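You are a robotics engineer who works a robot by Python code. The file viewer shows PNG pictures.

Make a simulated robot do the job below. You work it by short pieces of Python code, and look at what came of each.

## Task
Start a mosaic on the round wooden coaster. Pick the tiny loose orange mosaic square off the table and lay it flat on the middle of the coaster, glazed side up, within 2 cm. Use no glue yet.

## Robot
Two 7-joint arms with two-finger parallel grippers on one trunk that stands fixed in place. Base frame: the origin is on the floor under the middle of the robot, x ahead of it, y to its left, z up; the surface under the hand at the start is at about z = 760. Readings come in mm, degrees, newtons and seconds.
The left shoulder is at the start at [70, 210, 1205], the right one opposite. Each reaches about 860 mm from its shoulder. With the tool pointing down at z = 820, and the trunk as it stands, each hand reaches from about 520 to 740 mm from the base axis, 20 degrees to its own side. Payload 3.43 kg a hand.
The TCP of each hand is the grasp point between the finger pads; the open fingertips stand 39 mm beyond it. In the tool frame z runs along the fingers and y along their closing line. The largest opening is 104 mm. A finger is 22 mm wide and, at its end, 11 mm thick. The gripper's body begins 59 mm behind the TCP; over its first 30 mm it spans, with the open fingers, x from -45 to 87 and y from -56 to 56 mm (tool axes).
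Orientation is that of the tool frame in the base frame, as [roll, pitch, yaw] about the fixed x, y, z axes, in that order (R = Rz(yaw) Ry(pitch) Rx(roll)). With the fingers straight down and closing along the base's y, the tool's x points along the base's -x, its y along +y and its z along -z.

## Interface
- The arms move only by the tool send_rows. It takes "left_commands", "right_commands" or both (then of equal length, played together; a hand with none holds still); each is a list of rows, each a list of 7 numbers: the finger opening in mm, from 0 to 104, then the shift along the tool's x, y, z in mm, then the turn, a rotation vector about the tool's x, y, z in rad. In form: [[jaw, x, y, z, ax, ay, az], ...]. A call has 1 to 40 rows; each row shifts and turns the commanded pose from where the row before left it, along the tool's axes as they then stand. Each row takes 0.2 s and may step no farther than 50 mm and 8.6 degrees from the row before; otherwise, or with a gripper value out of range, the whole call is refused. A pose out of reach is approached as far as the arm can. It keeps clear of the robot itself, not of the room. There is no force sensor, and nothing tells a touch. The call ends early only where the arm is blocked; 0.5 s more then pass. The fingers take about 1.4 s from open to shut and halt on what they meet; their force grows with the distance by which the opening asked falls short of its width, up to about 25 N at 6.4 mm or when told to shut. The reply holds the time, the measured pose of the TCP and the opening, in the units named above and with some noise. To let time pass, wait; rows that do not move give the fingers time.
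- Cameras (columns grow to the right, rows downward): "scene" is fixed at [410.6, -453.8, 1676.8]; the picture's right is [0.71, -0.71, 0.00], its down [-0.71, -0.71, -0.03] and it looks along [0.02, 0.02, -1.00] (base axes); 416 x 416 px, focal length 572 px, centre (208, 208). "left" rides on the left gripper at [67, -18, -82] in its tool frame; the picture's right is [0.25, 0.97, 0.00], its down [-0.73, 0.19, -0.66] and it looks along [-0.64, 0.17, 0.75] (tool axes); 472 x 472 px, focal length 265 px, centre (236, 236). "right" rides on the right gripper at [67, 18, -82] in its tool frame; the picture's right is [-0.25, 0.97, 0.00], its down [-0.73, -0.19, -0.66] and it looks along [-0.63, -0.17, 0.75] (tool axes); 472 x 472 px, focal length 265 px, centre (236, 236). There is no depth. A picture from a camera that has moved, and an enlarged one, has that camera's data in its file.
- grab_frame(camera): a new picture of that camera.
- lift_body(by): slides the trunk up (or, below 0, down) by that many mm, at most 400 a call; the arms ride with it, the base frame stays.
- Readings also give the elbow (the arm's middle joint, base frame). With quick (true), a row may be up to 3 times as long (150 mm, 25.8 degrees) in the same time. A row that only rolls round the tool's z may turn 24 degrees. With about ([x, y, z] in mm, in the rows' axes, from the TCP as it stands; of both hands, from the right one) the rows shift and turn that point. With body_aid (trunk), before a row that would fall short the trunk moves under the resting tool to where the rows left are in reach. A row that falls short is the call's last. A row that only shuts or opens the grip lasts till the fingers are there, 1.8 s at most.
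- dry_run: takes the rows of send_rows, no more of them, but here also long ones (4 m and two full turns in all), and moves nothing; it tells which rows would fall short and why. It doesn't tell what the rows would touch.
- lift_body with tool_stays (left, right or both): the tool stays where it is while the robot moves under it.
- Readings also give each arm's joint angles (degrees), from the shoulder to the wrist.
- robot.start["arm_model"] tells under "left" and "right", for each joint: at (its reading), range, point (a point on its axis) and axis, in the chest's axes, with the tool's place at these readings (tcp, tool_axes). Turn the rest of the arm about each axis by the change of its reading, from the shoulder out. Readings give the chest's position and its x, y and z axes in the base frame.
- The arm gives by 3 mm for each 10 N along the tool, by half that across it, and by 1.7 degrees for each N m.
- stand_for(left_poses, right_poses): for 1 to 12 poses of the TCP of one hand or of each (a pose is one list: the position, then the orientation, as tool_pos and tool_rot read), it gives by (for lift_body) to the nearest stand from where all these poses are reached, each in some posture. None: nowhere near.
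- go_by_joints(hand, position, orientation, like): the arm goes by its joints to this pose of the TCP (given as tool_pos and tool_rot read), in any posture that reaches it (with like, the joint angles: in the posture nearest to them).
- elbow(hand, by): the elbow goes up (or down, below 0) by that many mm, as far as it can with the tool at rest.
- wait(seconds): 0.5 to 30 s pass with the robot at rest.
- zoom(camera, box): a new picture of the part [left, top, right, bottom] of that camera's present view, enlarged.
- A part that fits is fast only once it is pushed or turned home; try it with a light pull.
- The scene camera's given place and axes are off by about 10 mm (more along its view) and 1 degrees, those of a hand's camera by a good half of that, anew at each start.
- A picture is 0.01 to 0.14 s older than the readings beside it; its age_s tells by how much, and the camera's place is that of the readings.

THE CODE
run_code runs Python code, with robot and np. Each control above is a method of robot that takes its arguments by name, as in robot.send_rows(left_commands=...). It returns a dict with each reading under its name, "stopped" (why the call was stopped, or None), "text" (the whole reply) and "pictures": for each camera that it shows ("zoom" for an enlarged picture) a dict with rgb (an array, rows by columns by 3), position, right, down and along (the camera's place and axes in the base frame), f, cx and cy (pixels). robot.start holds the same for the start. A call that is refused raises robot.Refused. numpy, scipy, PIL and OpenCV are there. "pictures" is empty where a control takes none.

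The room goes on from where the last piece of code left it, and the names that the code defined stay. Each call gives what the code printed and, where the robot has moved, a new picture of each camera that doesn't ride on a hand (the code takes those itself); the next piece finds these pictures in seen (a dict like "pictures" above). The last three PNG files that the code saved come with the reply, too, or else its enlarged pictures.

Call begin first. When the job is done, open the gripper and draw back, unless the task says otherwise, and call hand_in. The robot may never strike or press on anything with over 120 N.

Request:
begin()

```text
The code runs in /workdir/runs/start0.
time_s: 0.0
left_tool_pos: [437.7, -86.2, 1049.9]
left_tool_rot: [179.9, -0.1, 180.0]
left_finger_gap: 104.2
left_joint angles: [121.7, -6.8, -107.6, 94.4, -65.8, 29.6, -167.3]
left_elbow: [372.5, 142.2, 1381.8]
right_tool_pos: [297.3, -400.8, 1022.4]
right_tool_rot: [179.9, 0.0, -179.9]
right_finger_gap: 104.0
right_joint angles: [-4.4, 117.6, 3.9, 139.3, -67.9, 16.6, 144.6]
right_elbow: [114.1, -521.2, 1369.3]
trunk travel left (down, up): [-700.0, 240.0]
chest position: [3.2, -3.8, 1205.2]
chest axes: [[1.0, 0.0004, -0.003], [-0.0004, 1.0, 0.0023], [0.003, -0.0023, 1.0]]
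at 0 s; pictures: scene
```

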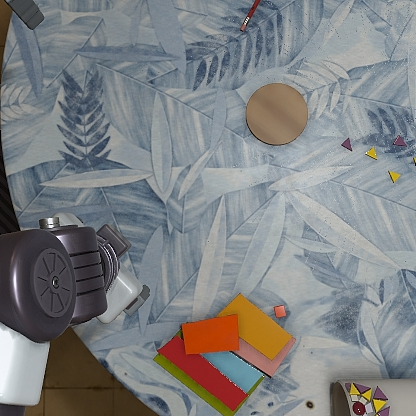

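```python
from PIL import Image
print(robot.start.keys())
print(robot.start['arm_model'])
def save(p,name,scale=1):
    im=Image.fromarray(np.asarray(p['rgb']).astype(np.uint8))
    if scale!=1: im=im.resize((int(im.width*scale),int(im.height*scale)),Image.LANCZOS)
    im.save(name)
r=robot.zoom(camera='scene',box=[245,276,315,346]); print(r['text']); save(r['pictures']['zoom'],'z.png')
for c in ['left','right']:
    r=robot.grab_frame(camera=c); p=r['pictures'][c]; save(p,c+'.png',1.5); print({k:v for k,v in p.items() if k!='rgb'})
```

```text
dict_keys(['stopped', 'text', 'time_s', 'left_tool_pos', 'left_tool_rot', 'left_finger_gap', 'left_joint angles', 'left_elbow', 'right_tool_pos', 'right_tool_rot', 'right_finger_gap', 'right_joint angles', 'right_elbow', 'trunk travel left (down, up)', 'chest position', 'chest axes', 'pictures', 'arm_model'])
{'left': {'at': [121.71, -6.83, -107.58, 94.36, -65.81, 29.64, -167.3], 'range': [[-66.0, 170.0], [-23.0, 147.0], [-147.0, 147.0], [2.0, 144.0], [-84.0, 84.0], [-115.0, 115.0], [-172.0, 172.0]], 'point': [[66.4, 141.6, 0.1], [66.4, 212.3, -0.1], [156.2, 199.8, 55.8], [367.7, 141.8, 176.8], [393.1, -72.7, 113.1], [430.0, -81.1, 47.5], [430.2, -81.3, -7.5]], 'axis': [[0.0, -1.0, 0.0023], [-0.5281, 0.002, 0.8492], [-0.8431, 0.1177, -0.5247], [0.534, 0.2981, -0.7912], [-0.8455, 0.1894, -0.4993], [0.2198, 0.9755, -0.0021], [-0.0049, 0.0033, 1.0]], 'slides': [False, False, False, False, False, False, False], 'tcp': [430.9, -81.8, -152.0], 'tool_axes': [[-1.0, -0.0001, -0.0049], [-0.0001, 1.0, -0.0033], [0.0049, -0.0033, -1.0]]}, 'right': {'at': [-4.41, 117.55, 3.89, 139.25, -67.86, 16.62, 144.56], 'range': [[-66.0, 170.0], [-23.0, 147.0], [-147.0, 147.0], [2.0, 144.0], [-84.0, 84.0], [-115.0, 115.0], [-172.0, 172.0]], 'point': [[66.4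, -136.0, 0.8], [66.4, -206.7, 0.9], [70.0, -301.0, 50.3], [108.8, -520.2, 165.1], [272.2, -382.8, 93.6], [290.3, -395.5, 21.1], [290.5, -395.7, -33.9]], 'axis': [[0.0, -1.0, 0.0023], [-0.9973, 0.0002, 0.074], [0.0342, -0.8855, 0.4634], [-0.0023, 0.4636, 0.8861], [0.7795, -0.5542, 0.292], [0.5794, 0.815, 0.0003], [0.0052, -0.0033, -1.0]], 'slides': [False, False, False, False, False, False, False], 'tcp': [291.3, -396.2, -178.4], 'tool_axes': [[-1.0, -0.0005, -0.0052], [-0.0005, 1.0, -0.0033], [0.0052, -0.0033, -1.0]]}}
5.94 times; it has an f, cx and cy of its own
{'position': array([ 370.6, -104.3, 1131.7]), 'right': array([-0.2532,  0.9675,  0.002 ]), 'down': array([0.7301, 0.1897, 0.6565]), 'along': array([ 0.6348,  0.1676, -0.7543]), 'f': 264.7, 'cx': 236.0, 'cy': 236.0, 'age_s': 0.041}
{'position': array([ 230.4, -382.3, 1104.8]), 'right': array([2.515e-01, 9.678e-01, 9.000e-04]), 'down': array([ 0.7309, -0.1906,  0.6553]), 'along': array([ 0.6344, -0.1643, -0.7554]), 'f': 264.7, 'cx': 236.0, 'cy': 236.0, 'age_s': 0.054}
at 0 s; pictures: z.png, left.png, right.png
```

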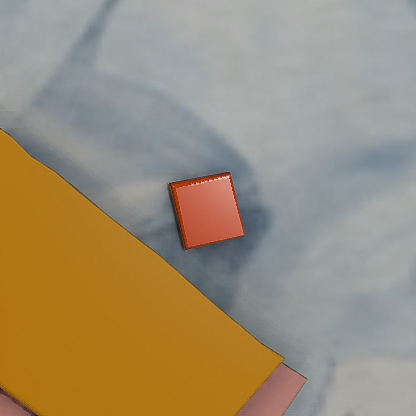

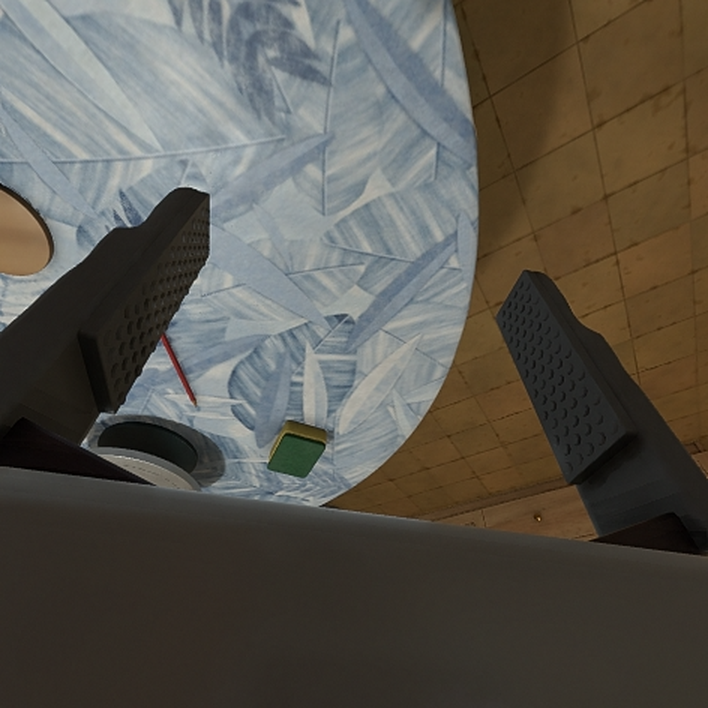

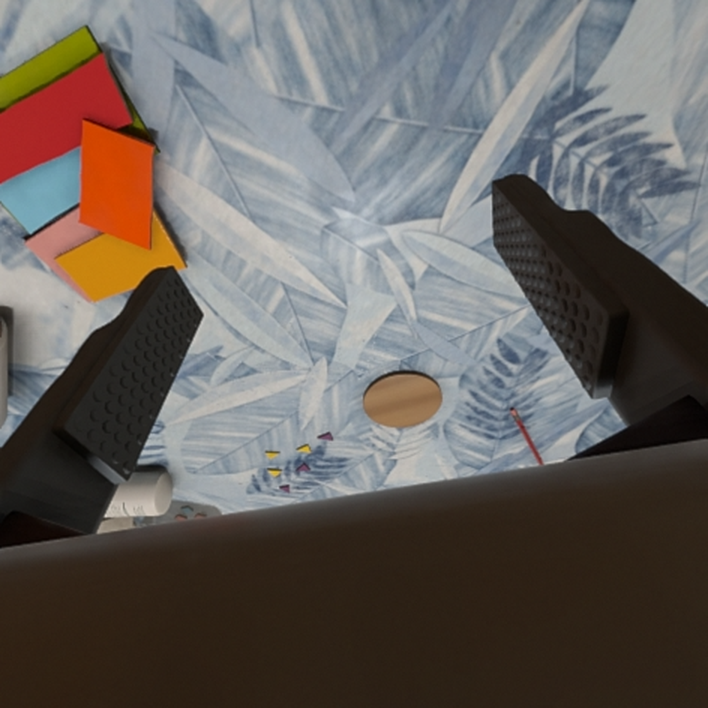

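```python
from scipy.spatial.transform import Rotation as Rot
def ray(p,u,v):
    d=np.array(p['along'])+np.array(p['right'])*(u-p['cx'])/p['f']+np.array(p['down'])*(v-p['cy'])/p['f']
    return np.array(p['position'],float),d/np.linalg.norm(d)
def hit(p,u,v,z):
    o,d=ray(p,u,v); return o+d*(z-o[2])/d[2]
def proj(p,X):
    d=np.array(X,float)-np.array(p['position']); z=d@np.array(p['along'])
    return np.array([p['cx']+p['f']*(d@np.array(p['right']))/z,p['cy']+p['f']*(d@np.array(p['down']))/z])
S=robot.start['pictures']['scene']
Z=robot.zoom(camera='scene',box=[245,276,315,346])['pictures']['zoom']
print({k:v for k,v in Z.items() if k!='rgb'})
for uv in [(170,183),(231,172),(245,236),(185,249)]: print(hit(Z,*uv,763))
print('coaster',hit(S,277,114,765),hit(S,246,114,765),hit(S,308,114,765))
a=robot.zoom(camera='scene',box=[208,208,416,416])['pictures']['zoom'];save(a,'a.png',2)
b=robot.zoom(camera='scene',box=[208,20,416,228])['pictures']['zoom'];save(b,'b.png',2)
save(robot.grab_frame(camera='scene')['pictures']['scene'],'s.png',2)
```

```text
{'position': array([ 410.6, -453.8, 1676.8]), 'right': array([ 7.074e-01, -7.068e-01,  2.000e-04]), 'down': array([-0.7065, -0.707 , -0.0318]), 'along': array([ 0.0226,  0.0224, -0.9995]), 'f': 3396.2, 'cx': -219.9, 'cy': -404.1, 'age_s': 0.065}
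[ 393.9424777  -618.34538436  763.        ]
[ 407.57593034 -627.82495965  763.        ]
[ 398.12803758 -642.47785114  763.        ]
[ 384.31538744 -633.56649844  763.        ]
coaster [ 616.22030847 -404.87251622  765.        ] [ 581.0286723  -369.71350431  765.        ] [ 651.41271263 -440.0322954   765.        ]
at 0 s; pictures: a.png, b.png, s.png
```

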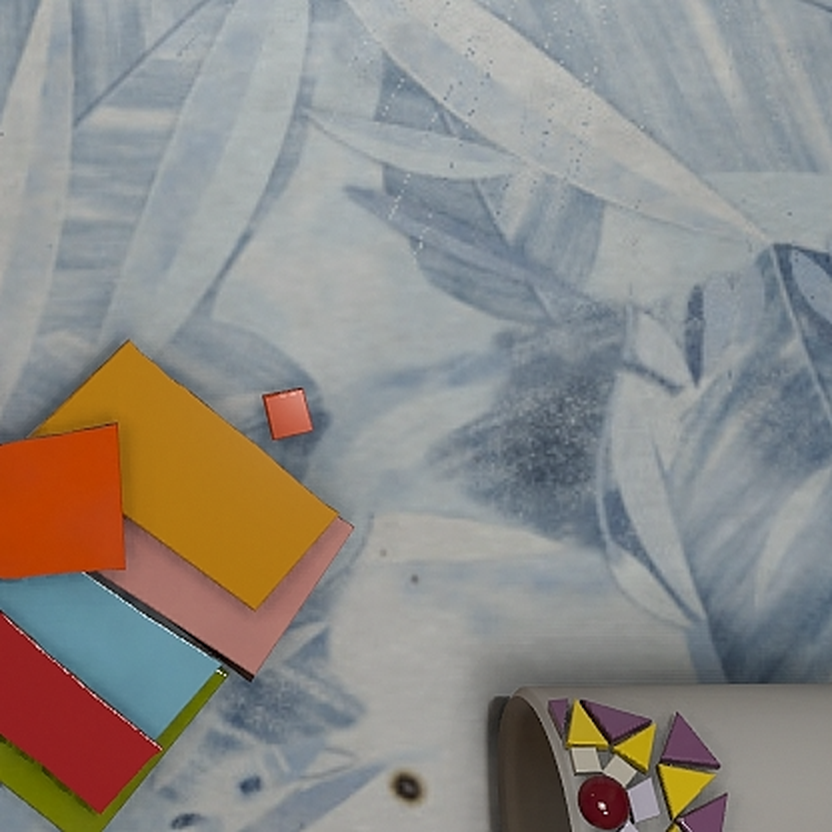

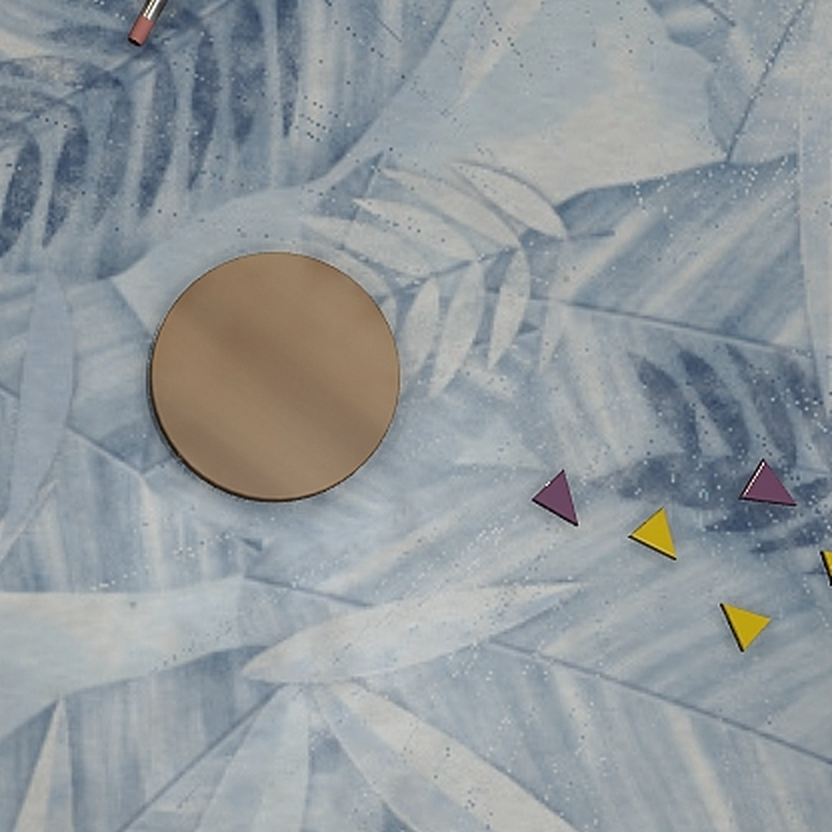

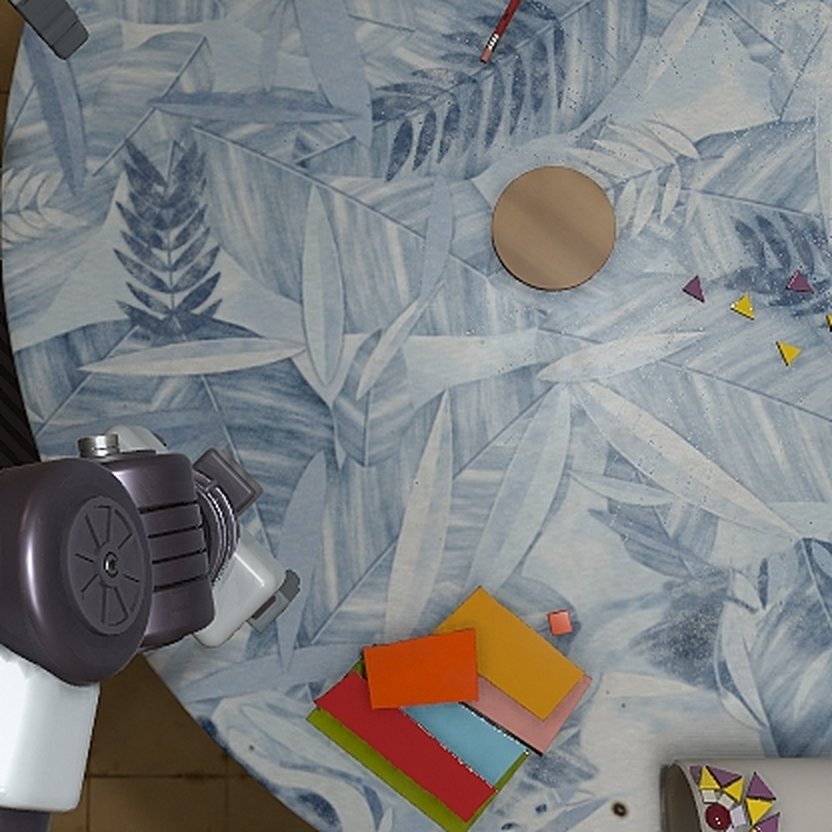

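```python
def Rm(rpy): return Rot.from_euler('xyz',rpy,degrees=True).as_matrix()
last=robot.start
def pose(r=None):
    r=r or last
    return np.array(r['right_tool_pos'],float),Rm(r['right_tool_rot'])
cmdP,cmdR=pose()
def mkrows(P0,R0,P1,R1,jaw,step=30,astep=6):
    rv=Rot.from_matrix(R0.T@R1).as_rotvec()
    n=int(max(1,np.ceil(np.linalg.norm(P1-P0)/step),np.ceil(np.degrees(np.linalg.norm(rv))/astep)))
    rows=[];R=R0.copy()
    for i in range(n):
        d=R.T@((P1-P0)/n)
        rows.append([float(jaw),*map(float,d),*map(float,rv/n)])
        R=R@Rot.from_rotvec(rv/n).as_matrix()
    return rows
def show(r):
    print('t',r['time_s'],'pos',r['right_tool_pos'],'rot',r['right_tool_rot'],'gap',r['right_finger_gap'],'stop',r['stopped'],'chest',r['chest position'])
def go(P,rpy,jaw,step=30,astep=6,dry=False):
    global last,cmdP,cmdR
    P=np.array(P,float);R1=Rm(rpy)
    rows=mkrows(cmdP,cmdR,P,R1,jaw,step,astep)
    if dry:
        print(robot.dry_run(right_commands=rows)['text']);return
    last=robot.send_rows(right_commands=rows); cmdP,cmdR=P,R1
    show(last); return last
go([396,-630,920],[180,0,147],104,dry=True)
print(robot.stand_for(right_poses=[[396,-630,799,180,0,147],[616,-405,805,180,0,147],[616,-405,900,180,0,147]])['text'])
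```

```text
every row is in reach
by: -200.0
at 0 s; pictures: scene
```

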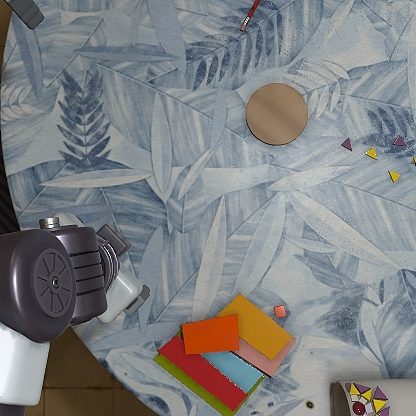

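```python
for ps in [[396,-630,799,180,0,147],[616,-405,805,180,0,147],[616,-405,900,180,0,147],[616,-405,805,180,0,180],[616,-405,805,180,0,-160],[396,-630,799,180,0,57],[396,-630,799,180,0,-123],[396,-630,799,180,0,-33]]:
    print(ps,robot.stand_for(right_poses=[ps])['text'].split('\n')[0])
def path(pts,jaw):
    P,R=cmdP,cmdR;rows=[]
    for p,rpy in pts:
        p=np.array(p,float);rows+=mkrows(P,R,p,Rm(rpy),jaw,48,8);P,R=p,Rm(rpy)
    return rows
rows=path([([396,-630,920],[180,0,147]),([396,-630,797],[180,0,147]),([396,-630,860],[180,0,147]),([616,-405,860],[180,0,147]),([616,-405,803],[180,0,147])],40)
print(len(rows),robot.dry_run(right_commands=rows)['text'])
```

```text
[396, -630, 799, 180, 0, 147] by: -200.0
[616, -405, 805, 180, 0, 147] by: -200.0
[616, -405, 900, 180, 0, 147] by: -100.0
[616, -405, 805, 180, 0, 180] by: -200.0
[616, -405, 805, 180, 0, -160] by: -200.0
[396, -630, 799, 180, 0, 57] by: -200.0
[396, -630, 799, 180, 0, -123] by: -200.0
[396, -630, 799, 180, 0, -33] by: -200.0
20 right hand would fall short: row 9, 17, 18, 19, 20 (row 9: joint 1 at its end (1 is at the shoulder); short by 22.0 mm and 0.0 degrees; another posture of the arm reaches the last pose; with body_aid the robot looks for a place from which the rows are in reach)
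at 0 s; pictures: scene
```

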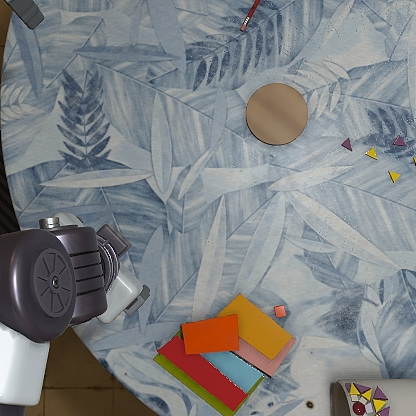

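```python
last=robot.lift_body(by=-100); print(last['text'])
cmdP,cmdR=pose()
cmdR=Rm([180,0,180])
rows=path([([396,-630,920],[180,0,147]),([396,-630,797],[180,0,147]),([396,-630,860],[180,0,147]),([616,-405,860],[180,0,147]),([616,-405,803],[180,0,147])],40)
print(len(rows),robot.dry_run(right_commands=rows)['text'])
```

```text
time_s: 1.8
left_tool_pos: [437.4, -85.7, 949.7]
left_tool_rot: [179.9, -0.1, 180.0]
left_finger_gap: 104.2
left_joint angles: [121.7, -6.9, -107.7, 94.1, -65.8, 29.8, -167.4]
left_elbow: [371.5, 138.7, 1282.9]
right_tool_pos: [296.3, -400.8, 924.1]
right_tool_rot: [179.9, -0.1, -179.9]
right_finger_gap: 104.0
right_joint angles: [-4.4, 117.5, 3.7, 139.1, -67.8, 16.6, 144.4]
right_elbow: [113.7, -525.9, 1269.2]
trunk travel left (down, up): [-600.0, 340.0]
chest position: [2.8, -2.4, 1105.9]
chest axes: [[1.0, 0.0, -0.0027], [0.0, 1.0, 0.0021], [0.0027, -0.0021, 1.0]]
20 right hand would fall short: row 18, 19, 20 (row 18: joint 1, 2 at its end (1 is at the shoulder); short by 33.0 mm and 0.0 degrees; another posture of the arm reaches the last pose; with body_aid the robot looks for a place from which the rows are in reach)
at 2 s; pictures: scene
```

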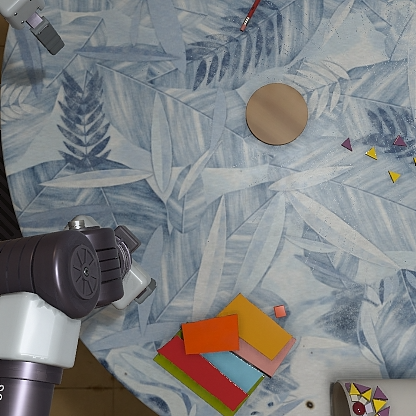

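```python
last=robot.lift_body(by=-80,tool_stays='both'); print(last['text'])
cmdP,cmdR=pose()
rows=path([([396,-630,920],[180,0,147]),([396,-630,797],[180,0,147]),([396,-630,860],[180,0,147]),([616,-405,860],[180,0,147]),([616,-405,803],[180,0,147])],40)
print(len(rows),robot.dry_run(right_commands=rows)['text'])
```

```text
time_s: 3.7
left_tool_pos: [437.9, -85.9, 949.8]
left_tool_rot: [179.9, -0.1, 180.0]
left_finger_gap: 104.2
left_joint angles: [130.7, -6.7, -105.6, 88.9, -69.5, 40.7, -172.4]
left_elbow: [340.1, 140.8, 1245.3]
right_tool_pos: [298.1, -400.2, 921.9]
right_tool_rot: [179.9, -0.1, -179.9]
right_finger_gap: 104.0
right_joint angles: [5.1, 124.8, 6.7, 135.5, -70.9, 31.9, 141.5]
right_elbow: [80.9, -500.2, 1236.3]
trunk travel left (down, up): [-520.0, 420.0]
chest position: [2.1, -2.9, 1026.4]
chest axes: [[1.0, 0.0, -0.003], [0.0, 1.0, 0.0023], [0.003, -0.0023, 1.0]]
20 right hand would fall short: row 18 (row 18: joint 1, 2, 5 at its end (1 is at the shoulder); short by 31.0 mm and 0.0 degrees; another posture of the arm reaches the last pose; with body_aid the robot looks for a place from which the rows are in reach)
at 4 s; pictures: scene
```

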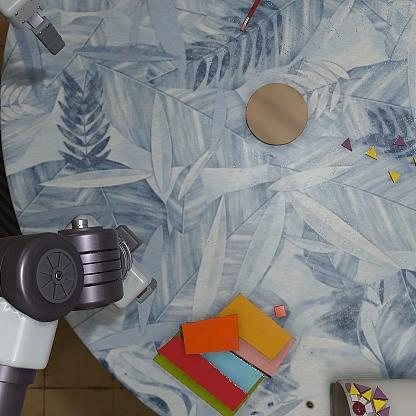

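```python
r=go([396,-630,920],[180,0,147],104)
print(r['right_joint angles'],r['right_elbow'],list(r['pictures']))
views=[]
def look(name='r.png',sc=1.5):
    r=robot.grab_frame(camera='right');p=r['pictures']['right'];save(p,name,sc);views.append(p);return p
p=look(); print(proj(p,[396,-630,763]))
```

```text
t 6.1 pos [394.9, -631.4, 921.9] rot [179.7, 0.3, 147.1] gap 104.0 stop None chest [3.7, -2.0, 1025.6]
[-24.4, 129.3, -5.3, 71.2, -67.7, 44.4, 120.3] [190.3, -483.4, 1214.2] []
[235.79764095 112.48267071]
at 6 s; pictures: scene, r.png
```

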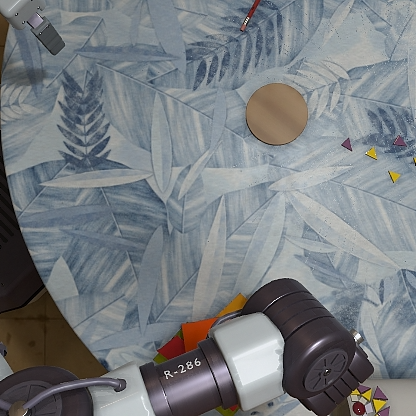

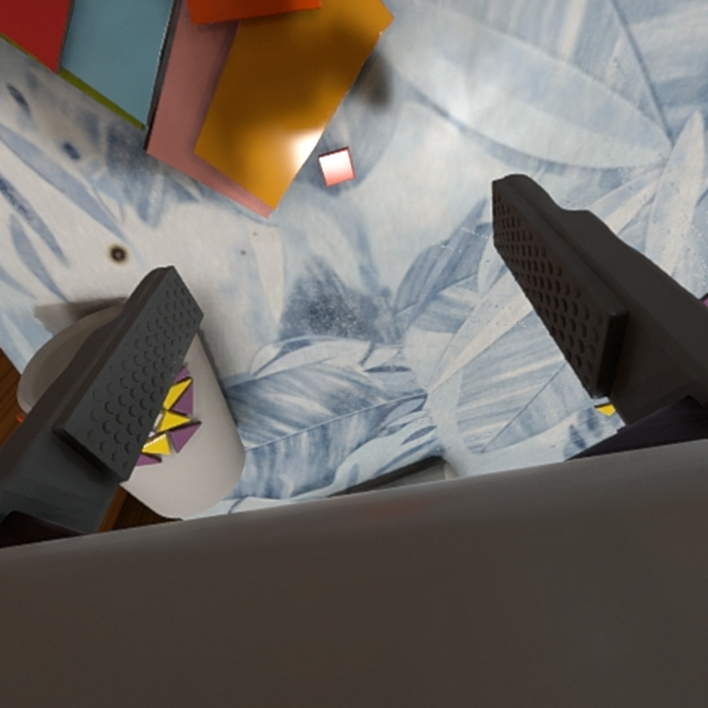

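```python
def zm(box,name,cam='right',sc=1.5):
    p=robot.zoom(camera=cam,box=[int(b) for b in box])['pictures']['zoom'];save(p,name,sc);return p
def zat(X,name,half=40,sc=1.5):
    p=robot.grab_frame(camera='right')['pictures']['right'];u,v=proj(p,X)
    u=np.clip(u,half,472-half);v=np.clip(v,half,472-half)
    return zm([round(u)-half,round(v)-half,round(u)+half,round(v)+half],name,sc=sc)
z1=zm([185,71,265,151],'a.png')
zm([0,180,180,360],'b.png')
print({k:v for k,v in z1.items() if k!='rgb'})
```

```text
{'position': array([ 348.7, -578.9, 1003.4]), 'right': array([0.7371, 0.6758, 0.0021]), 'down': array([ 0.5078, -0.5558,  0.6583]), 'along': array([ 0.446 , -0.4841, -0.7528]), 'f': 1561.9, 'cx': 300.9, 'cy': 973.5, 'age_s': 0.034}
at 6 s; pictures: a.png, b.png
```

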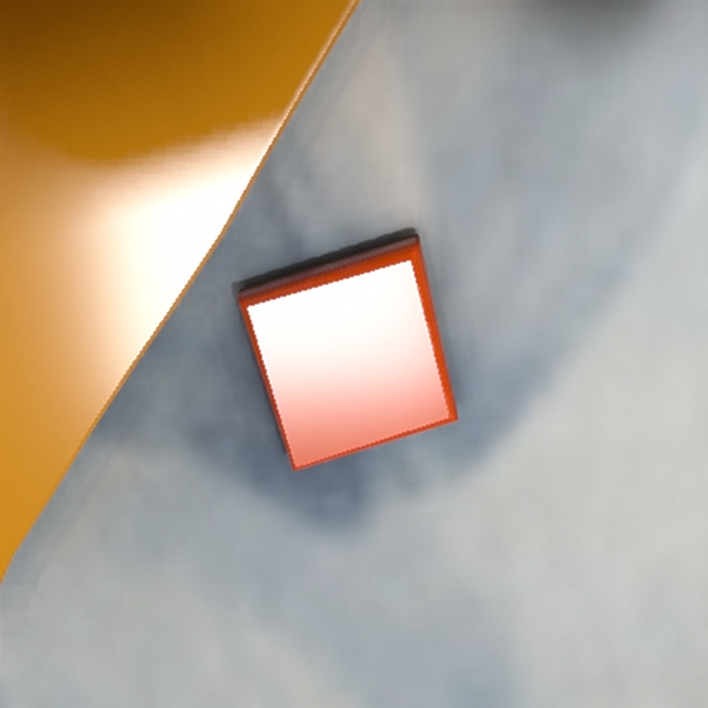

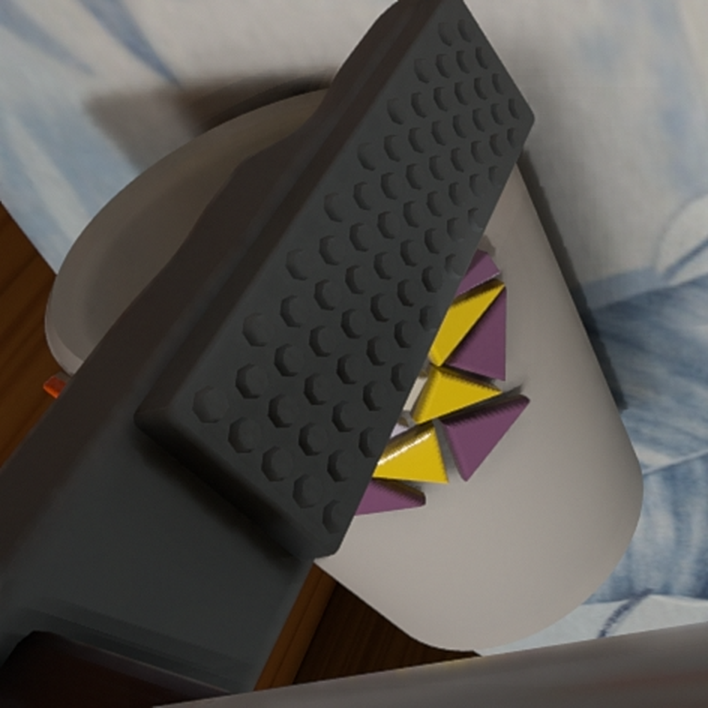

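```python
import cv2
data=[]
def rec():
    r=robot.grab_frame(camera='right');p=r['pictures']['right']
    data.append(p);return p
rec()
poses=[([440,-600,900],[180,0,147]),([430,-570,880],[180,0,175]),([400,-590,880],[180,0,125]),([420,-620,870],[180,-15,147]),([400,-610,870],[195,0,147]),([400,-620,870],[168,8,147]),([394,-633,860],[180,0,147])]
for P,rpy in poses:
    rows=mkrows(cmdP,cmdR,np.array(P,float),Rm(rpy),104)
    t=robot.dry_run(right_commands=rows)['text']
    if not t.startswith('every'): print('skip',P,rpy,t);continue
    go(P,rpy,104); robot.wait(seconds=0.5); rec()
W=np.vstack([np.hstack([d['rgb'] for d in (data+data)[i:i+4]]) for i in (0,4)])
Image.fromarray(W.astype(np.uint8)).save('w.png')
```

```text
t 7.2 pos [438.2, -601.9, 901.7] rot [179.8, 0.1, 146.9] gap 104.0 stop None chest [3.8, -2.1, 1025.6]
t 9.9 pos [427.9, -569.1, 881.6] rot [180.0, 0.1, 175.1] gap 104.0 stop None chest [4.1, -2.0, 1025.6]
t 12.7 pos [397.2, -591.0, 882.2] rot [179.8, -0.1, 125.0] gap 104.0 stop None chest [3.9, -3.6, 1026.0]
t 14.8 pos [418.0, -620.4, 871.8] rot [179.8, -14.9, 146.7] gap 104.0 stop None chest [4.3, -3.6, 1026.0]
t 16.5 pos [397.2, -611.3, 873.1] rot [-164.9, 0.2, 146.8] gap 104.0 stop None chest [3.9, -3.5, 1026.0]
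t 18.5 pos [398.3, -620.3, 871.3] rot [167.9, 7.9, 146.8] gap 104.0 stop None chest [3.6, -4.0, 1026.0]
t 20.2 pos [392.1, -632.8, 862.4] rot [179.8, 0.0, 147.0] gap 104.0 stop None chest [4.2, -3.7, 1026.0]
at 21 s; pictures: scene, w.png
```

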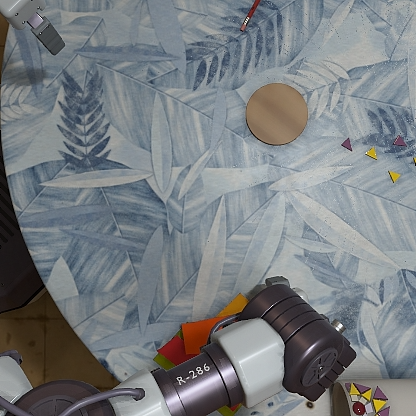

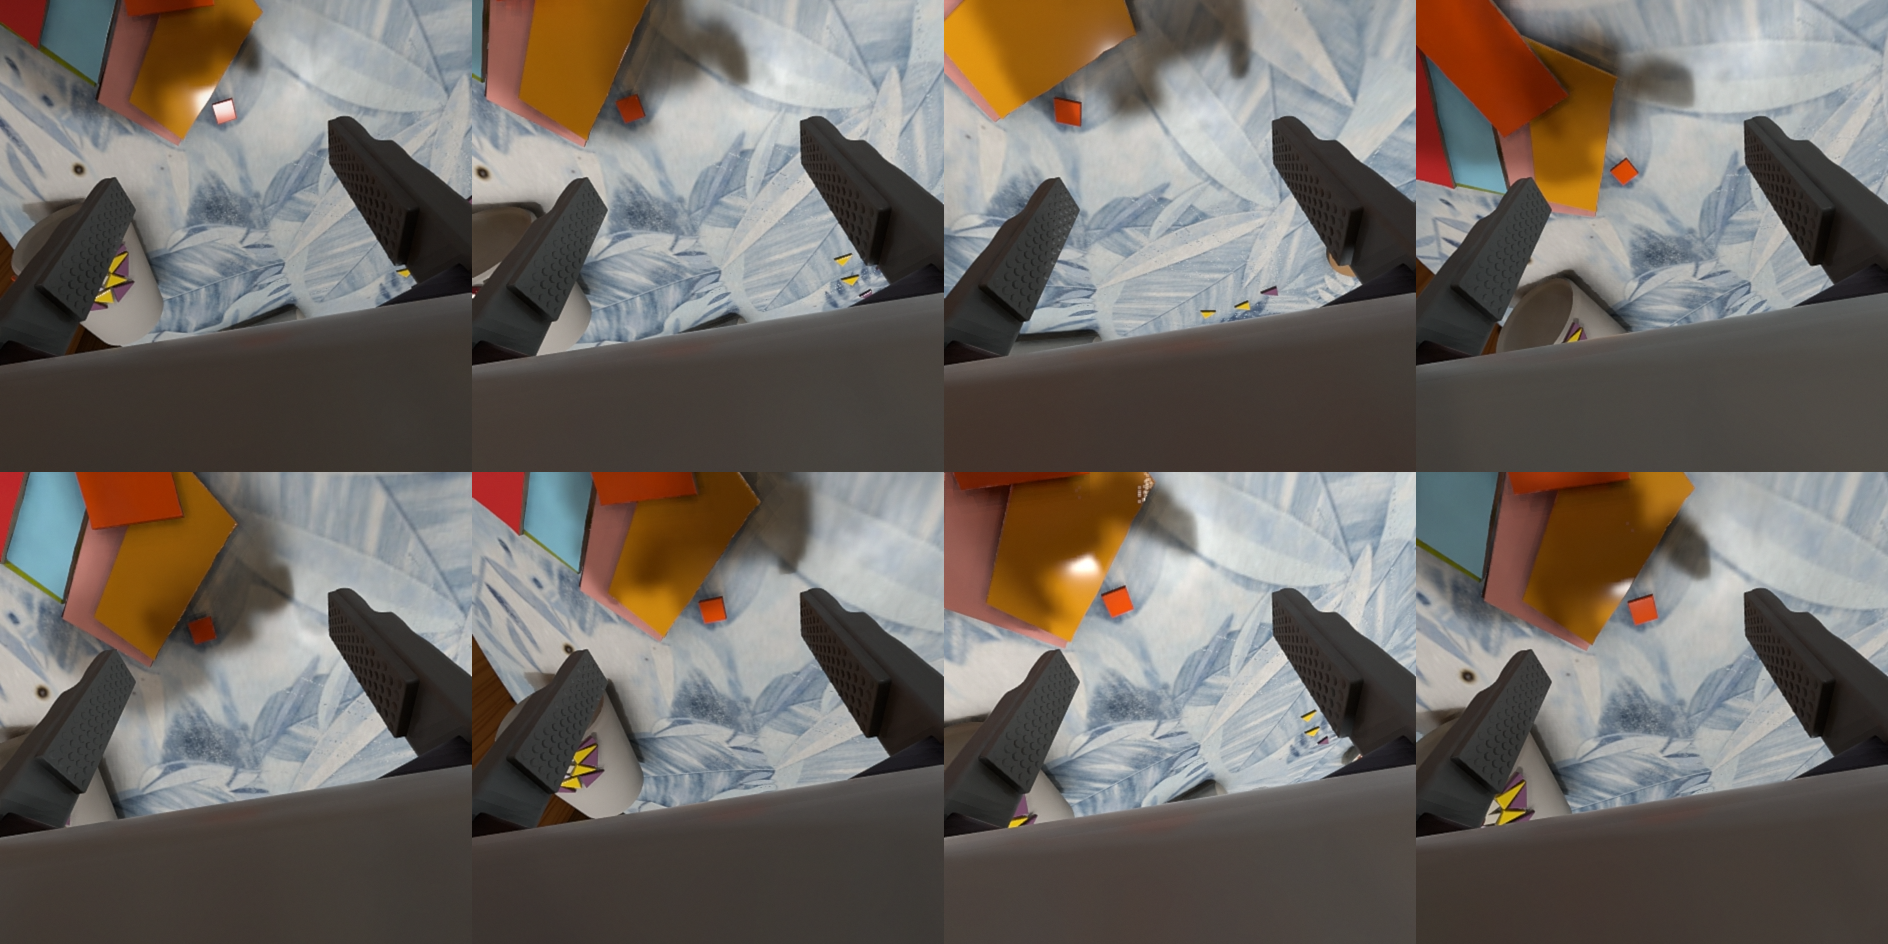

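```python
from scipy.optimize import least_squares
def camR(p): return np.array([p['right'],p['down'],p['along']]).T
def corr(p,x):
    R=camR(p); q=dict(p); q['position']=np.array(p['position'])+R@x[:3]
    R2=R@Rot.from_rotvec(x[3:6]).as_matrix(); q['right'],q['down'],q['along']=R2.T
    return q
def hits(p,uv,z):
    d=np.c_[(uv[:,0]-p['cx'])/p['f'],(uv[:,1]-p['cy'])/p['f'],np.ones(len(uv))]@camR(p).T
    o=np.array(p['position']);return o+d*((z-o[2])/d[:,2])[:,None]
def projs(p,X):
    d=(X-np.array(p['position']))@camR(p);return np.c_[p['cx']+p['f']*d[:,0]/d[:,2],p['cy']+p['f']*d[:,1]/d[:,2]]
mask=np.full((472,472),255,np.uint8)
cv2.fillPoly(mask,[np.array([(0,275),(105,168),(122,172),(142,210),(85,330),(380,292),(395,265),(322,165),(322,112),(350,108),(472,185),(472,472),(0,472)])],0)
x0_,y0_,res=280,-800,0.5
gx,gy=np.meshgrid(np.arange(0,360,res)+x0_,np.arange(0,380,res)+y0_)
def ortho(p,z):
    X=np.c_[gx.ravel(),gy.ravel(),np.full(gx.size,z)];uv=projs(p,X)-0.5
    mx=uv[:,0].reshape(gx.shape).astype(np.float32);my=uv[:,1].reshape(gx.shape).astype(np.float32)
    im=cv2.remap(np.asarray(p['rgb']).astype(np.uint8),mx,my,cv2.INTER_CUBIC)
    rgb=np.asarray(p['rgb']).astype(int)
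    m=mask.copy(); m[(rgb[...,0]>rgb[...,2]+25)]=0; m=cv2.erode(m,np.ones((7,7),np.uint8))
    return im,cv2.remap(m,mx,my,cv2.INTER_NEAREST)
def matchall(data,x,z):
    O=[ortho(corr(p,x),z) for p in data]
    G=[]
    for im,m in O:
        g=cv2.cvtColor(im,cv2.COLOR_RGB2GRAY).astype(np.float32)+5
        g=np.log(g);G.append(cv2.GaussianBlur(g,(0,0),1.2)-cv2.GaussianBlur(g,(0,0),8))
    M=[];h=24;s=26
    for i in range(len(data)):
        for j in range(i+1,len(data)):
            for r in range(h+s,gx.shape[0]-h-s,36):
                for c in range(h+s,gx.shape[1]-h-s,36):
                    if O[i][1][r-h:r+h,c-h:c+h].min()==0 or O[j][1][r-h-4:r+h+4,c-h-4:c+h+4].min()==0: continue
                    t=cv2.matchTemplate(G[j][r-h-s:r+h+s+1,c-h-s:c+h+s+1],G[i][r-h:r+h+1,c-h:c+h+1],cv2.TM_CCOEFF_NORMED)
                    _,mv,_,(a,b)=cv2.minMaxLoc(t)
                    if mv<0.75 or min(a,b)<1 or max(a,b)>2*s-1: continue
                    H=np.array([[t[b,a+1]-2*mv+t[b,a-1],(t[b+1,a+1]+t[b-1,a-1]-t[b+1,a-1]-t[b-1,a+1])/4],[0,t[b+1,a]-2*mv+t[b-1,a]]]);H[1,0]=H[0,1]
                    if np.linalg.eigvalsh(H).max()>-0.006: continue
                    d=-np.linalg.solve(H,[(t[b,a+1]-t[b,a-1])/2,(t[b+1,a]-t[b-1,a])/2])
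                    Xi=np.array([gx[r,c],gy[r,c],z]);Xj=Xi+np.array([(a-s+d[0])*res,(b-s+d[1])*res,0])
                    M.append((i,j,*proj(corr(data[i],x),Xi),*proj(corr(data[j],x),Xj)))
    return np.array(M)
def fit(M,data,x):
    n=len(data)
    def f(y):
        out=[];C=[corr(corr(p,y[:6]),y[7+6*k:13+6*k]) for k,p in enumerate(data)]
        for i in range(n):
            for j in range(i+1,n):
                m=M[(M[:,0]==i)&(M[:,1]==j)]
                if len(m): out.append(((projs(C[j],hits(C[i],m[:,2:4],y[6]))-m[:,4:6])/0.5).ravel())
        out.append(y[:3]/6);out.append(y[3:6]/0.012)
        out.append((y[7:].reshape(n,6)/np.array([.3,.3,.3,.001,.001,.001])).ravel())
        return np.concatenate(out)
    s=least_squares(f,np.r_[x,np.zeros(6*n)],loss='soft_l1',x_scale='jac')
    cov=np.linalg.inv(s.jac.T@s.jac)
    return s.x,np.median(abs(s.fun)),np.sqrt(np.diag(cov))[:7]
x=np.r_[np.zeros(6),760]
for it in range(2):
    M=matchall(data,x[:6],x[6]); y,e,sd=fit(M,data,x); x=y[:7]; print(len(M),x.round(4),e,sd.round(4))
print(y[7:].reshape(-1,6).round(4))
cal=x[:6];zt=x[6]
for p in data:
    rgb=np.asarray(p['rgb']).astype(int);u,v=proj(corr(p,cal),[393,-634,zt+4]);print(u,v)
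```

```text
1780 [5.533500e+00 7.588600e+00 2.178100e+00 4.800000e-03 1.540000e-02
 1.060000e-02 7.611484e+02] 0.07843878976035512 [0.5559 0.864  0.9261 0.0013 0.0024 0.0023 1.0769]
1824 [5.48120e+00 7.41890e+00 2.22400e+00 4.30000e-03 1.60000e-02 1.05000e-02
 7.60991e+02] 0.04935780253157418 [0.5819 0.8918 0.9288 0.0013 0.0023 0.0024 1.0835]
[[-4.834e-01 -3.471e-01  2.700e-02  4.000e-04  2.000e-04 -0.000e+00]
 [ 1.044e-01  3.280e-01  2.134e-01  1.000e-04 -2.000e-04 -1.100e-03]
 [ 5.640e-02 -2.303e-01  2.202e-01 -0.000e+00  4.000e-04 -7.000e-04]
 [-2.716e-01  1.138e-01  9.800e-02 -2.000e-04 -0.000e+00 -0.000e+00]
 [ 7.750e-01  4.677e-01 -6.185e-01 -8.000e-04  1.200e-03  1.300e-03]
 [-3.950e-02 -1.910e-01 -1.756e-01 -1.000e-04  1.000e-04  6.000e-04]
 [ 7.080e-02  8.880e-02  2.808e-01  1.000e-03 -4.000e-04 -4.000e-04]
 [ 2.900e-03 -8.650e-02 -4.504e-01 -2.000e-04 -9.000e-04  5.000e-04]]
217.90892530190473 105.81239933039663
150.67555002322976 104.05959433497353
117.663491290248 103.3984476202647
200.15098729827847 170.70904713009622
196.4835991574676 153.52123609104873
233.57370355096194 132.42422724025073
165.7027870461559 125.42710249042534
219.39929010529357 132.20486242402737
at 21 s; pictures: none, as the robot has not moved
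```

```python
for p in data[1:]:
    rgb=np.asarray(p['rgb']).astype(int);q=corr(p,cal);u,v=proj(q,[396,-632,zt+4])
    m=((rgb[...,0]>rgb[...,2]+45)&(rgb[...,0]>rgb[...,1]+45)).astype(np.uint8)
    n,l,st,ce=cv2.connectedComponentsWithStats(m)
    k=1+np.argmin(np.linalg.norm(ce[1:]-[u,v],axis=1)); 
    vv,uu=np.nonzero(l==k);X=hits(q,np.c_[uu+.5,vv+.5],zt+3.5)
    print(st[k,4],cv2.minAreaRect(X[:,:2].astype(np.float32)))
def tool2base(t,r=None):
    P,R=pose(r);return P+R@np.array(t,float)
def overlay(p,pts,name,sc=1.5,col=(0,255,0)):
    im=cv2.resize(np.asarray(p['rgb']).astype(np.uint8),None,fx=sc,fy=sc,interpolation=cv2.INTER_CUBIC)
    for X in pts:
        u,v=proj(corr(p,cal),X)*sc;cv2.circle(im,(int(u),int(v)),2,col,-1)
    Image.fromarray(im).save(name)
last=robot.wait(seconds=0.5)
p=robot.grab_frame(camera='right')['pictures']['right']
overlay(p,[tool2base([a,b*52,39]) for a in(-11,11) for b in (-1,1)],'a.png',2)
go(cmdP,[180,0,147],30)
last=robot.wait(seconds=0.5);show(last)
p=zm([150,90,330,270],'c.png')
overlay(p,[tool2base([a,b*15,39]) for a in(-11,11) for b in (-1,1)],'c.png',2)
```

```text
513 ((399.5506896972656, -633.3737182617188), (17.926279067993164, 16.43903923034668), 58.91752624511719)
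629 ((399.71966552734375, -633.792236328125), (17.949573516845703, 16.823816299438477), 58.351234436035156)
418 ((400.1366882324219, -633.1971435546875), (18.742637634277344, 17.241863250732422), 58.8613395690918)
483 ((398.74407958984375, -633.975341796875), (17.497488021850586, 15.907997131347656), 59.14472579956055)
542 ((400.1724853515625, -634.0335083007812), (18.34284782409668, 17.120166778564453), 58.14368438720703)
646 ((399.9672546386719, -633.6549072265625), (18.152694702148438, 17.432218551635742), 58.55376434326172)
633 ((400.1844787597656, -633.8743896484375), (17.922792434692383, 17.24089813232422), 57.5648193359375)
t 22.3 pos [392.2, -632.4, 862.1] rot [-179.7, 0.2, 147.1] gap 30.0 stop None chest [4.0, -3.7, 1026.0]
t 22.9 pos [392.2, -632.4, 862.1] rot [-179.7, 0.2, 147.1] gap 30.0 stop None chest [3.9, -3.7, 1026.0]
at 23 s; pictures: scene, a.png, c.png
```

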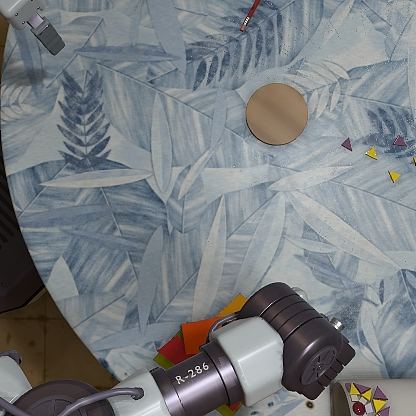

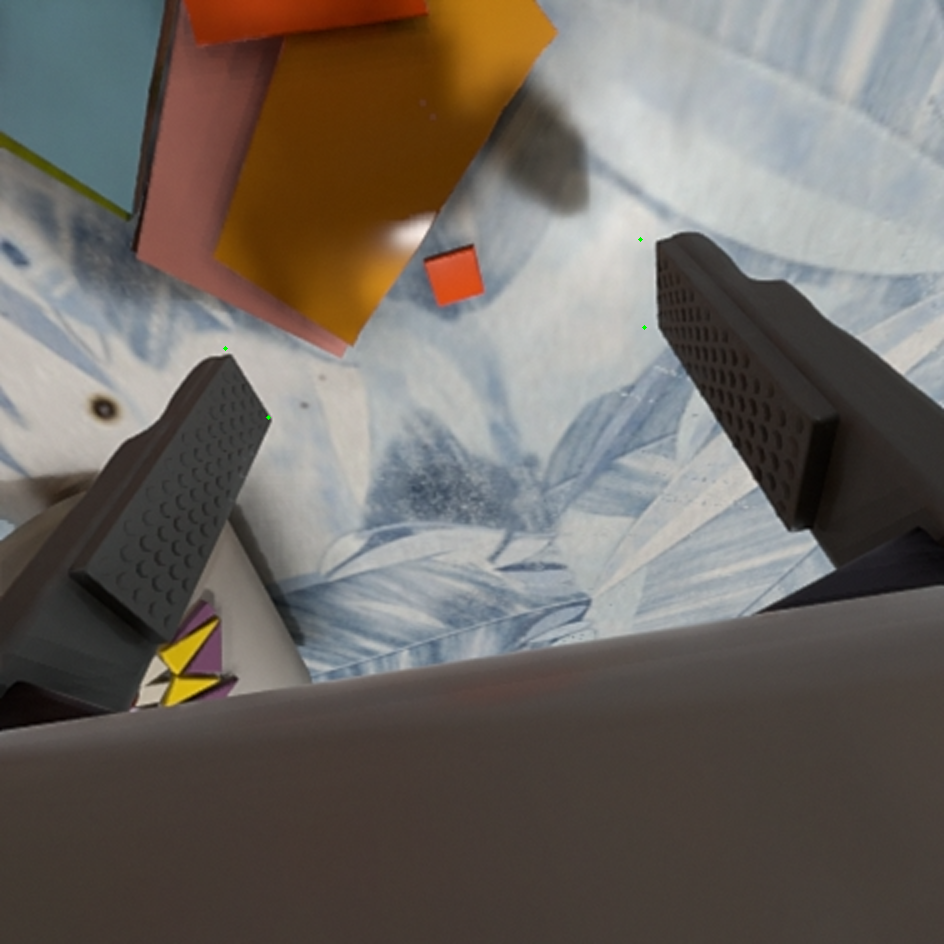

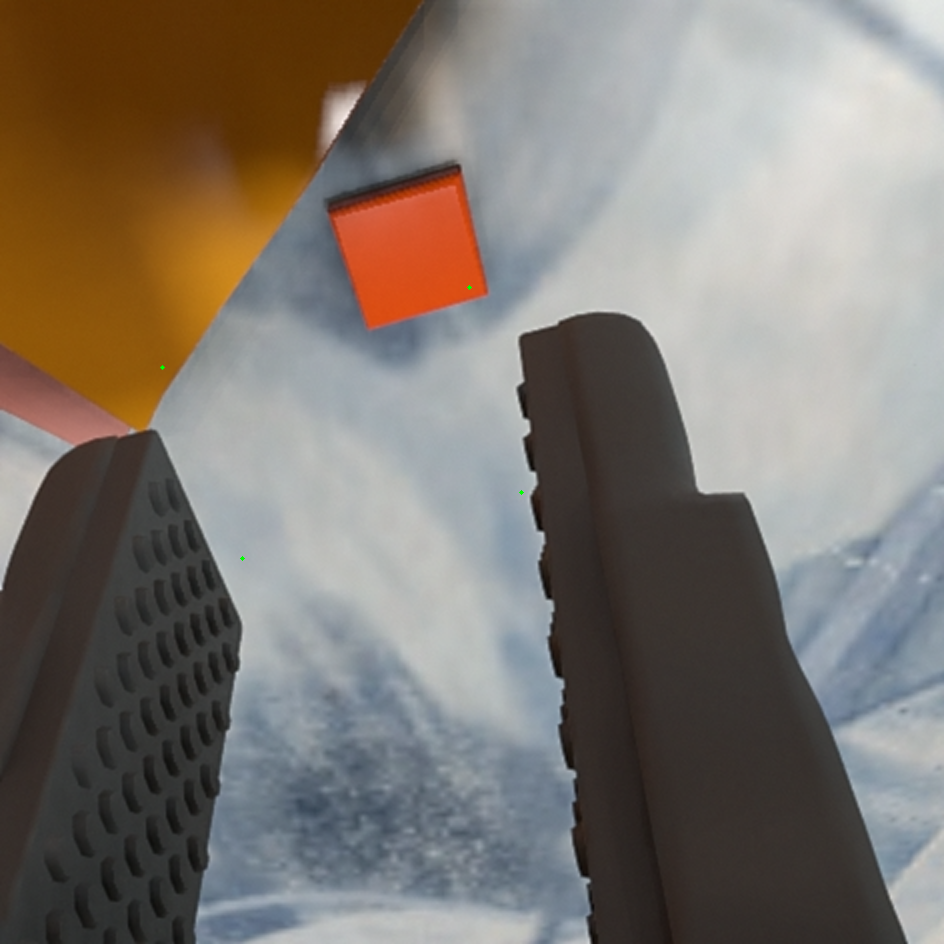

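```python
def toolray(p,u,v,r=None):
    P,R=pose(r);o,d=ray(corr(p,cal),u,v);return R.T@(o-P),R.T@d
def sym(p,L,Rr,r=None):
    o,d1=toolray(p,*L,r);_,d2=toolray(p,*Rr,r)
    def f(s):
        a=o+s[0]*d1;b=o+s[1]*d2;return [a[0]-b[0],a[2]-b[2],a[1]+b[1]]
    s=least_squares(f,[140,140]);return (o+s.x[0]*d1).round(1),(o+s.x[1]*d2).round(1)
def aty(p,uv,y,r=None):
    o,d=toolray(p,*uv,r);return (o+d*(y-o[1])/d[1]).round(1)
print(sym(p,(157/2,431/2),(520/2,335/2)))
print(aty(p,(157/2,431/2),-15),aty(p,(241/2,625/2),-15))
pf=robot.grab_frame(camera='right')['pictures']['right']
print(sym(pf,(232/2,355/2),(657/2,242/2)),sym(pf,(270/2,418/2),(659/2,327/2)))
print(toolray(pf,236,236))
ims=[]
for g in [104,70,45,30,16,0]:
    go(cmdP,[180,0,147],g); last=robot.wait(seconds=0.5)
    q=robot.zoom(camera='right',box=[60,70,400,410])['pictures']['zoom'];ims.append((g,q,last))
W=np.vstack([np.hstack([d[1]['rgb'] for d in ims[i:i+3]]) for i in (0,3)])
Image.fromarray(W.astype(np.uint8)).save('w.png')
```

```text
(array([  4.4, -18.4,  40.2]), array([ 4.8, 18.4, 40.3]))
[  9.  -15.   29.9] [-13.1 -15.   29.8]
(array([  3.7, -61.6,  56.6]), array([ 4.3, 61.6, 56.9])) (array([-18.8, -61. ,  55.2]), array([-19.1,  61. ,  55. ]))
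(array([ 60.42639072,  23.65499207, -85.7434587 ]), array([-0.63672423, -0.15005449,  0.75635038]))
t 24.2 pos [392.7, -631.4, 860.9] rot [-179.6, -0.2, 147.1] gap 104.3 stop None chest [3.9, -3.7, 1026.0]
t 25.9 pos [394.0, -633.0, 861.4] rot [-179.7, -0.3, 147.1] gap 69.9 stop None chest [3.9, -3.7, 1026.0]
t 27.2 pos [393.6, -632.5, 861.0] rot [-179.6, 0.1, 147.1] gap 44.9 stop None chest [4.0, -3.7, 1026.0]
t 28.5 pos [393.6, -632.9, 861.4] rot [179.8, 0.2, 147.1] gap 30.1 stop None chest [3.9, -3.7, 1026.0]
t 29.6 pos [393.3, -631.8, 861.0] rot [179.8, 0.1, 147.1] gap 16.1 stop None chest [3.9, -3.7, 1026.0]
t 30.8 pos [393.2, -634.8, 861.1] rot [179.8, 0.0, 147.2] gap 0.0 stop None chest [3.9, -3.7, 1026.0]
at 31 s; pictures: scene, w.png
```

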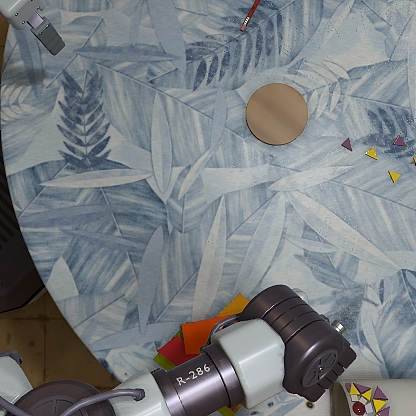

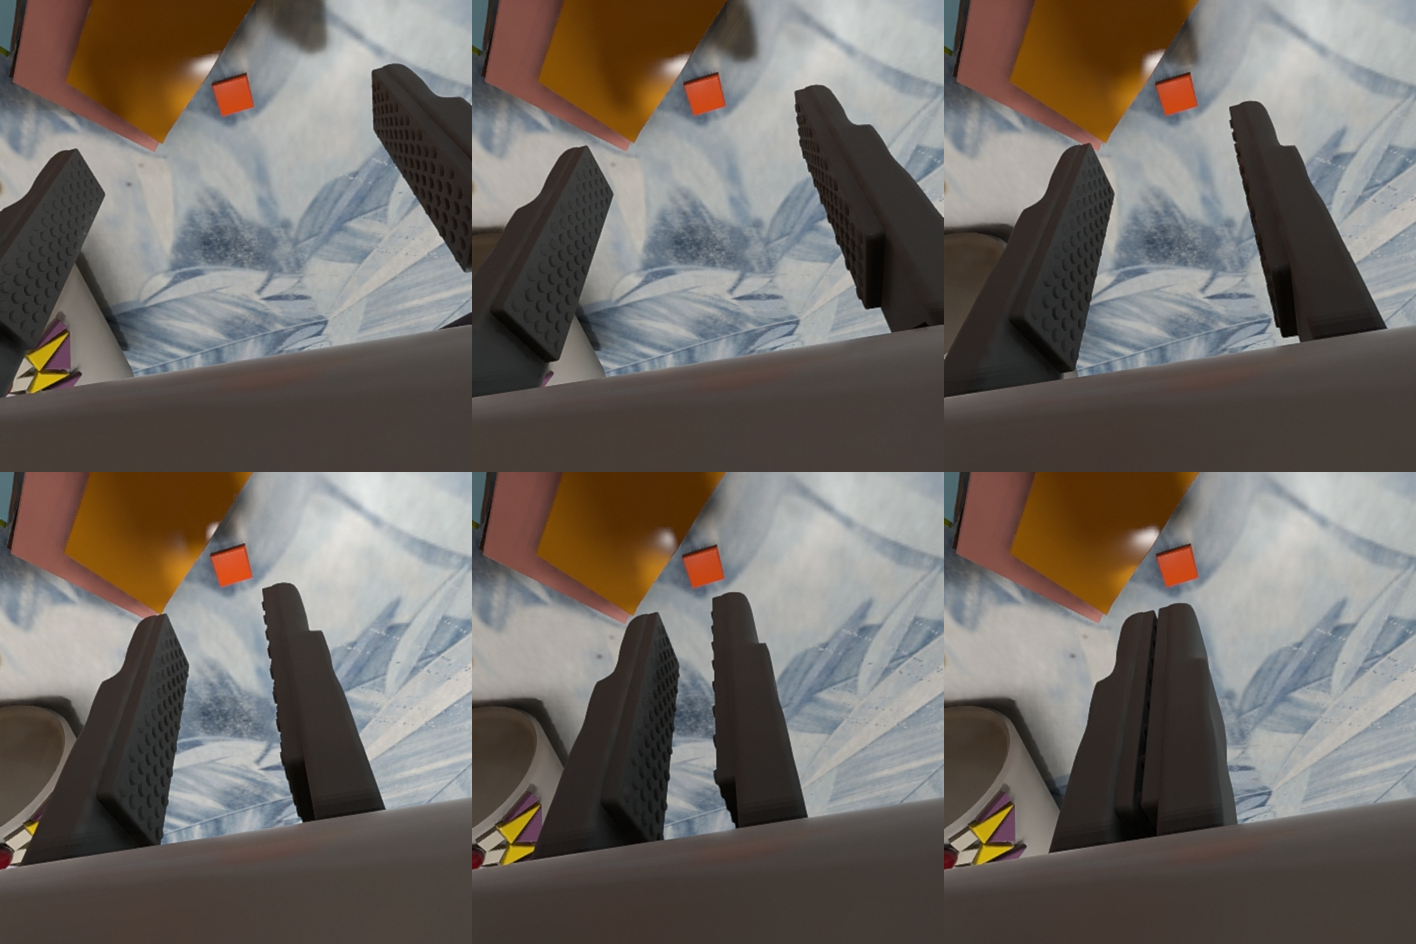

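```python
# sheet edge: scan across the edge at several heights
for z in [761,765,769,773,777]:
    out=[]
    for p in data:
        q=corr(p,cal);rgb=np.asarray(p['rgb']).astype(np.float32)
        row=[]
        for yy in [-665,-650,-612]:
            xs=np.arange(360,400,0.1);uv=projs(q,np.c_[xs,np.full(len(xs),yy),np.full(len(xs),z)])-0.5
            c=cv2.remap(rgb,uv[:,0].astype(np.float32)[None],uv[:,1].astype(np.float32)[None],cv2.INTER_LINEAR)[0]
            s=(c[:,0]-c[:,2]); ref=np.median(s[:60]); lo=np.median(s[-40:])
            k=np.nonzero(s>(ref+lo)/2)[0]; row.append(xs[k.max()] if len(k) else np.nan)
        out.append(row)
    out=np.array(out);print(z,np.nanmedian(out,0).round(1),np.nanstd(out[1:],0).round(2))
go(cmdP,[180,0,147],26); last=robot.wait(seconds=0.5)
pa=zm([170,135,260,225],'a.png',sc=2); la=last
go(cmdP,[180,0,147],60); last=robot.wait(seconds=0.5)
pb=zm([120,160,200,240],'b.png',sc=2);pc=zm([260,110,340,190],'c.png',sc=2); lb=last
```

```text
761 [384.9 383.9 379.9] [2.09 1.95 2.13]
765 [384.9 383.7 379.9] [1.59 1.54 1.66]
769 [384.9 383.7 379.9] [1.16 1.13 1.22]
773 [385.  383.8 380.1] [0.71 0.7  0.8 ]
777 [385.  383.6 379.9] [0.36 0.42 0.45]
t 32.0 pos [392.3, -632.3, 861.8] rot [179.8, 0.0, 147.2] gap 26.0 stop None chest [3.9, -3.7, 1026.0]
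t 33.3 pos [392.1, -632.0, 861.4] rot [179.8, -0.1, 147.2] gap 60.1 stop None chest [3.9, -3.7, 1026.0]
at 34 s; pictures: scene, a.png, b.png, c.png
```

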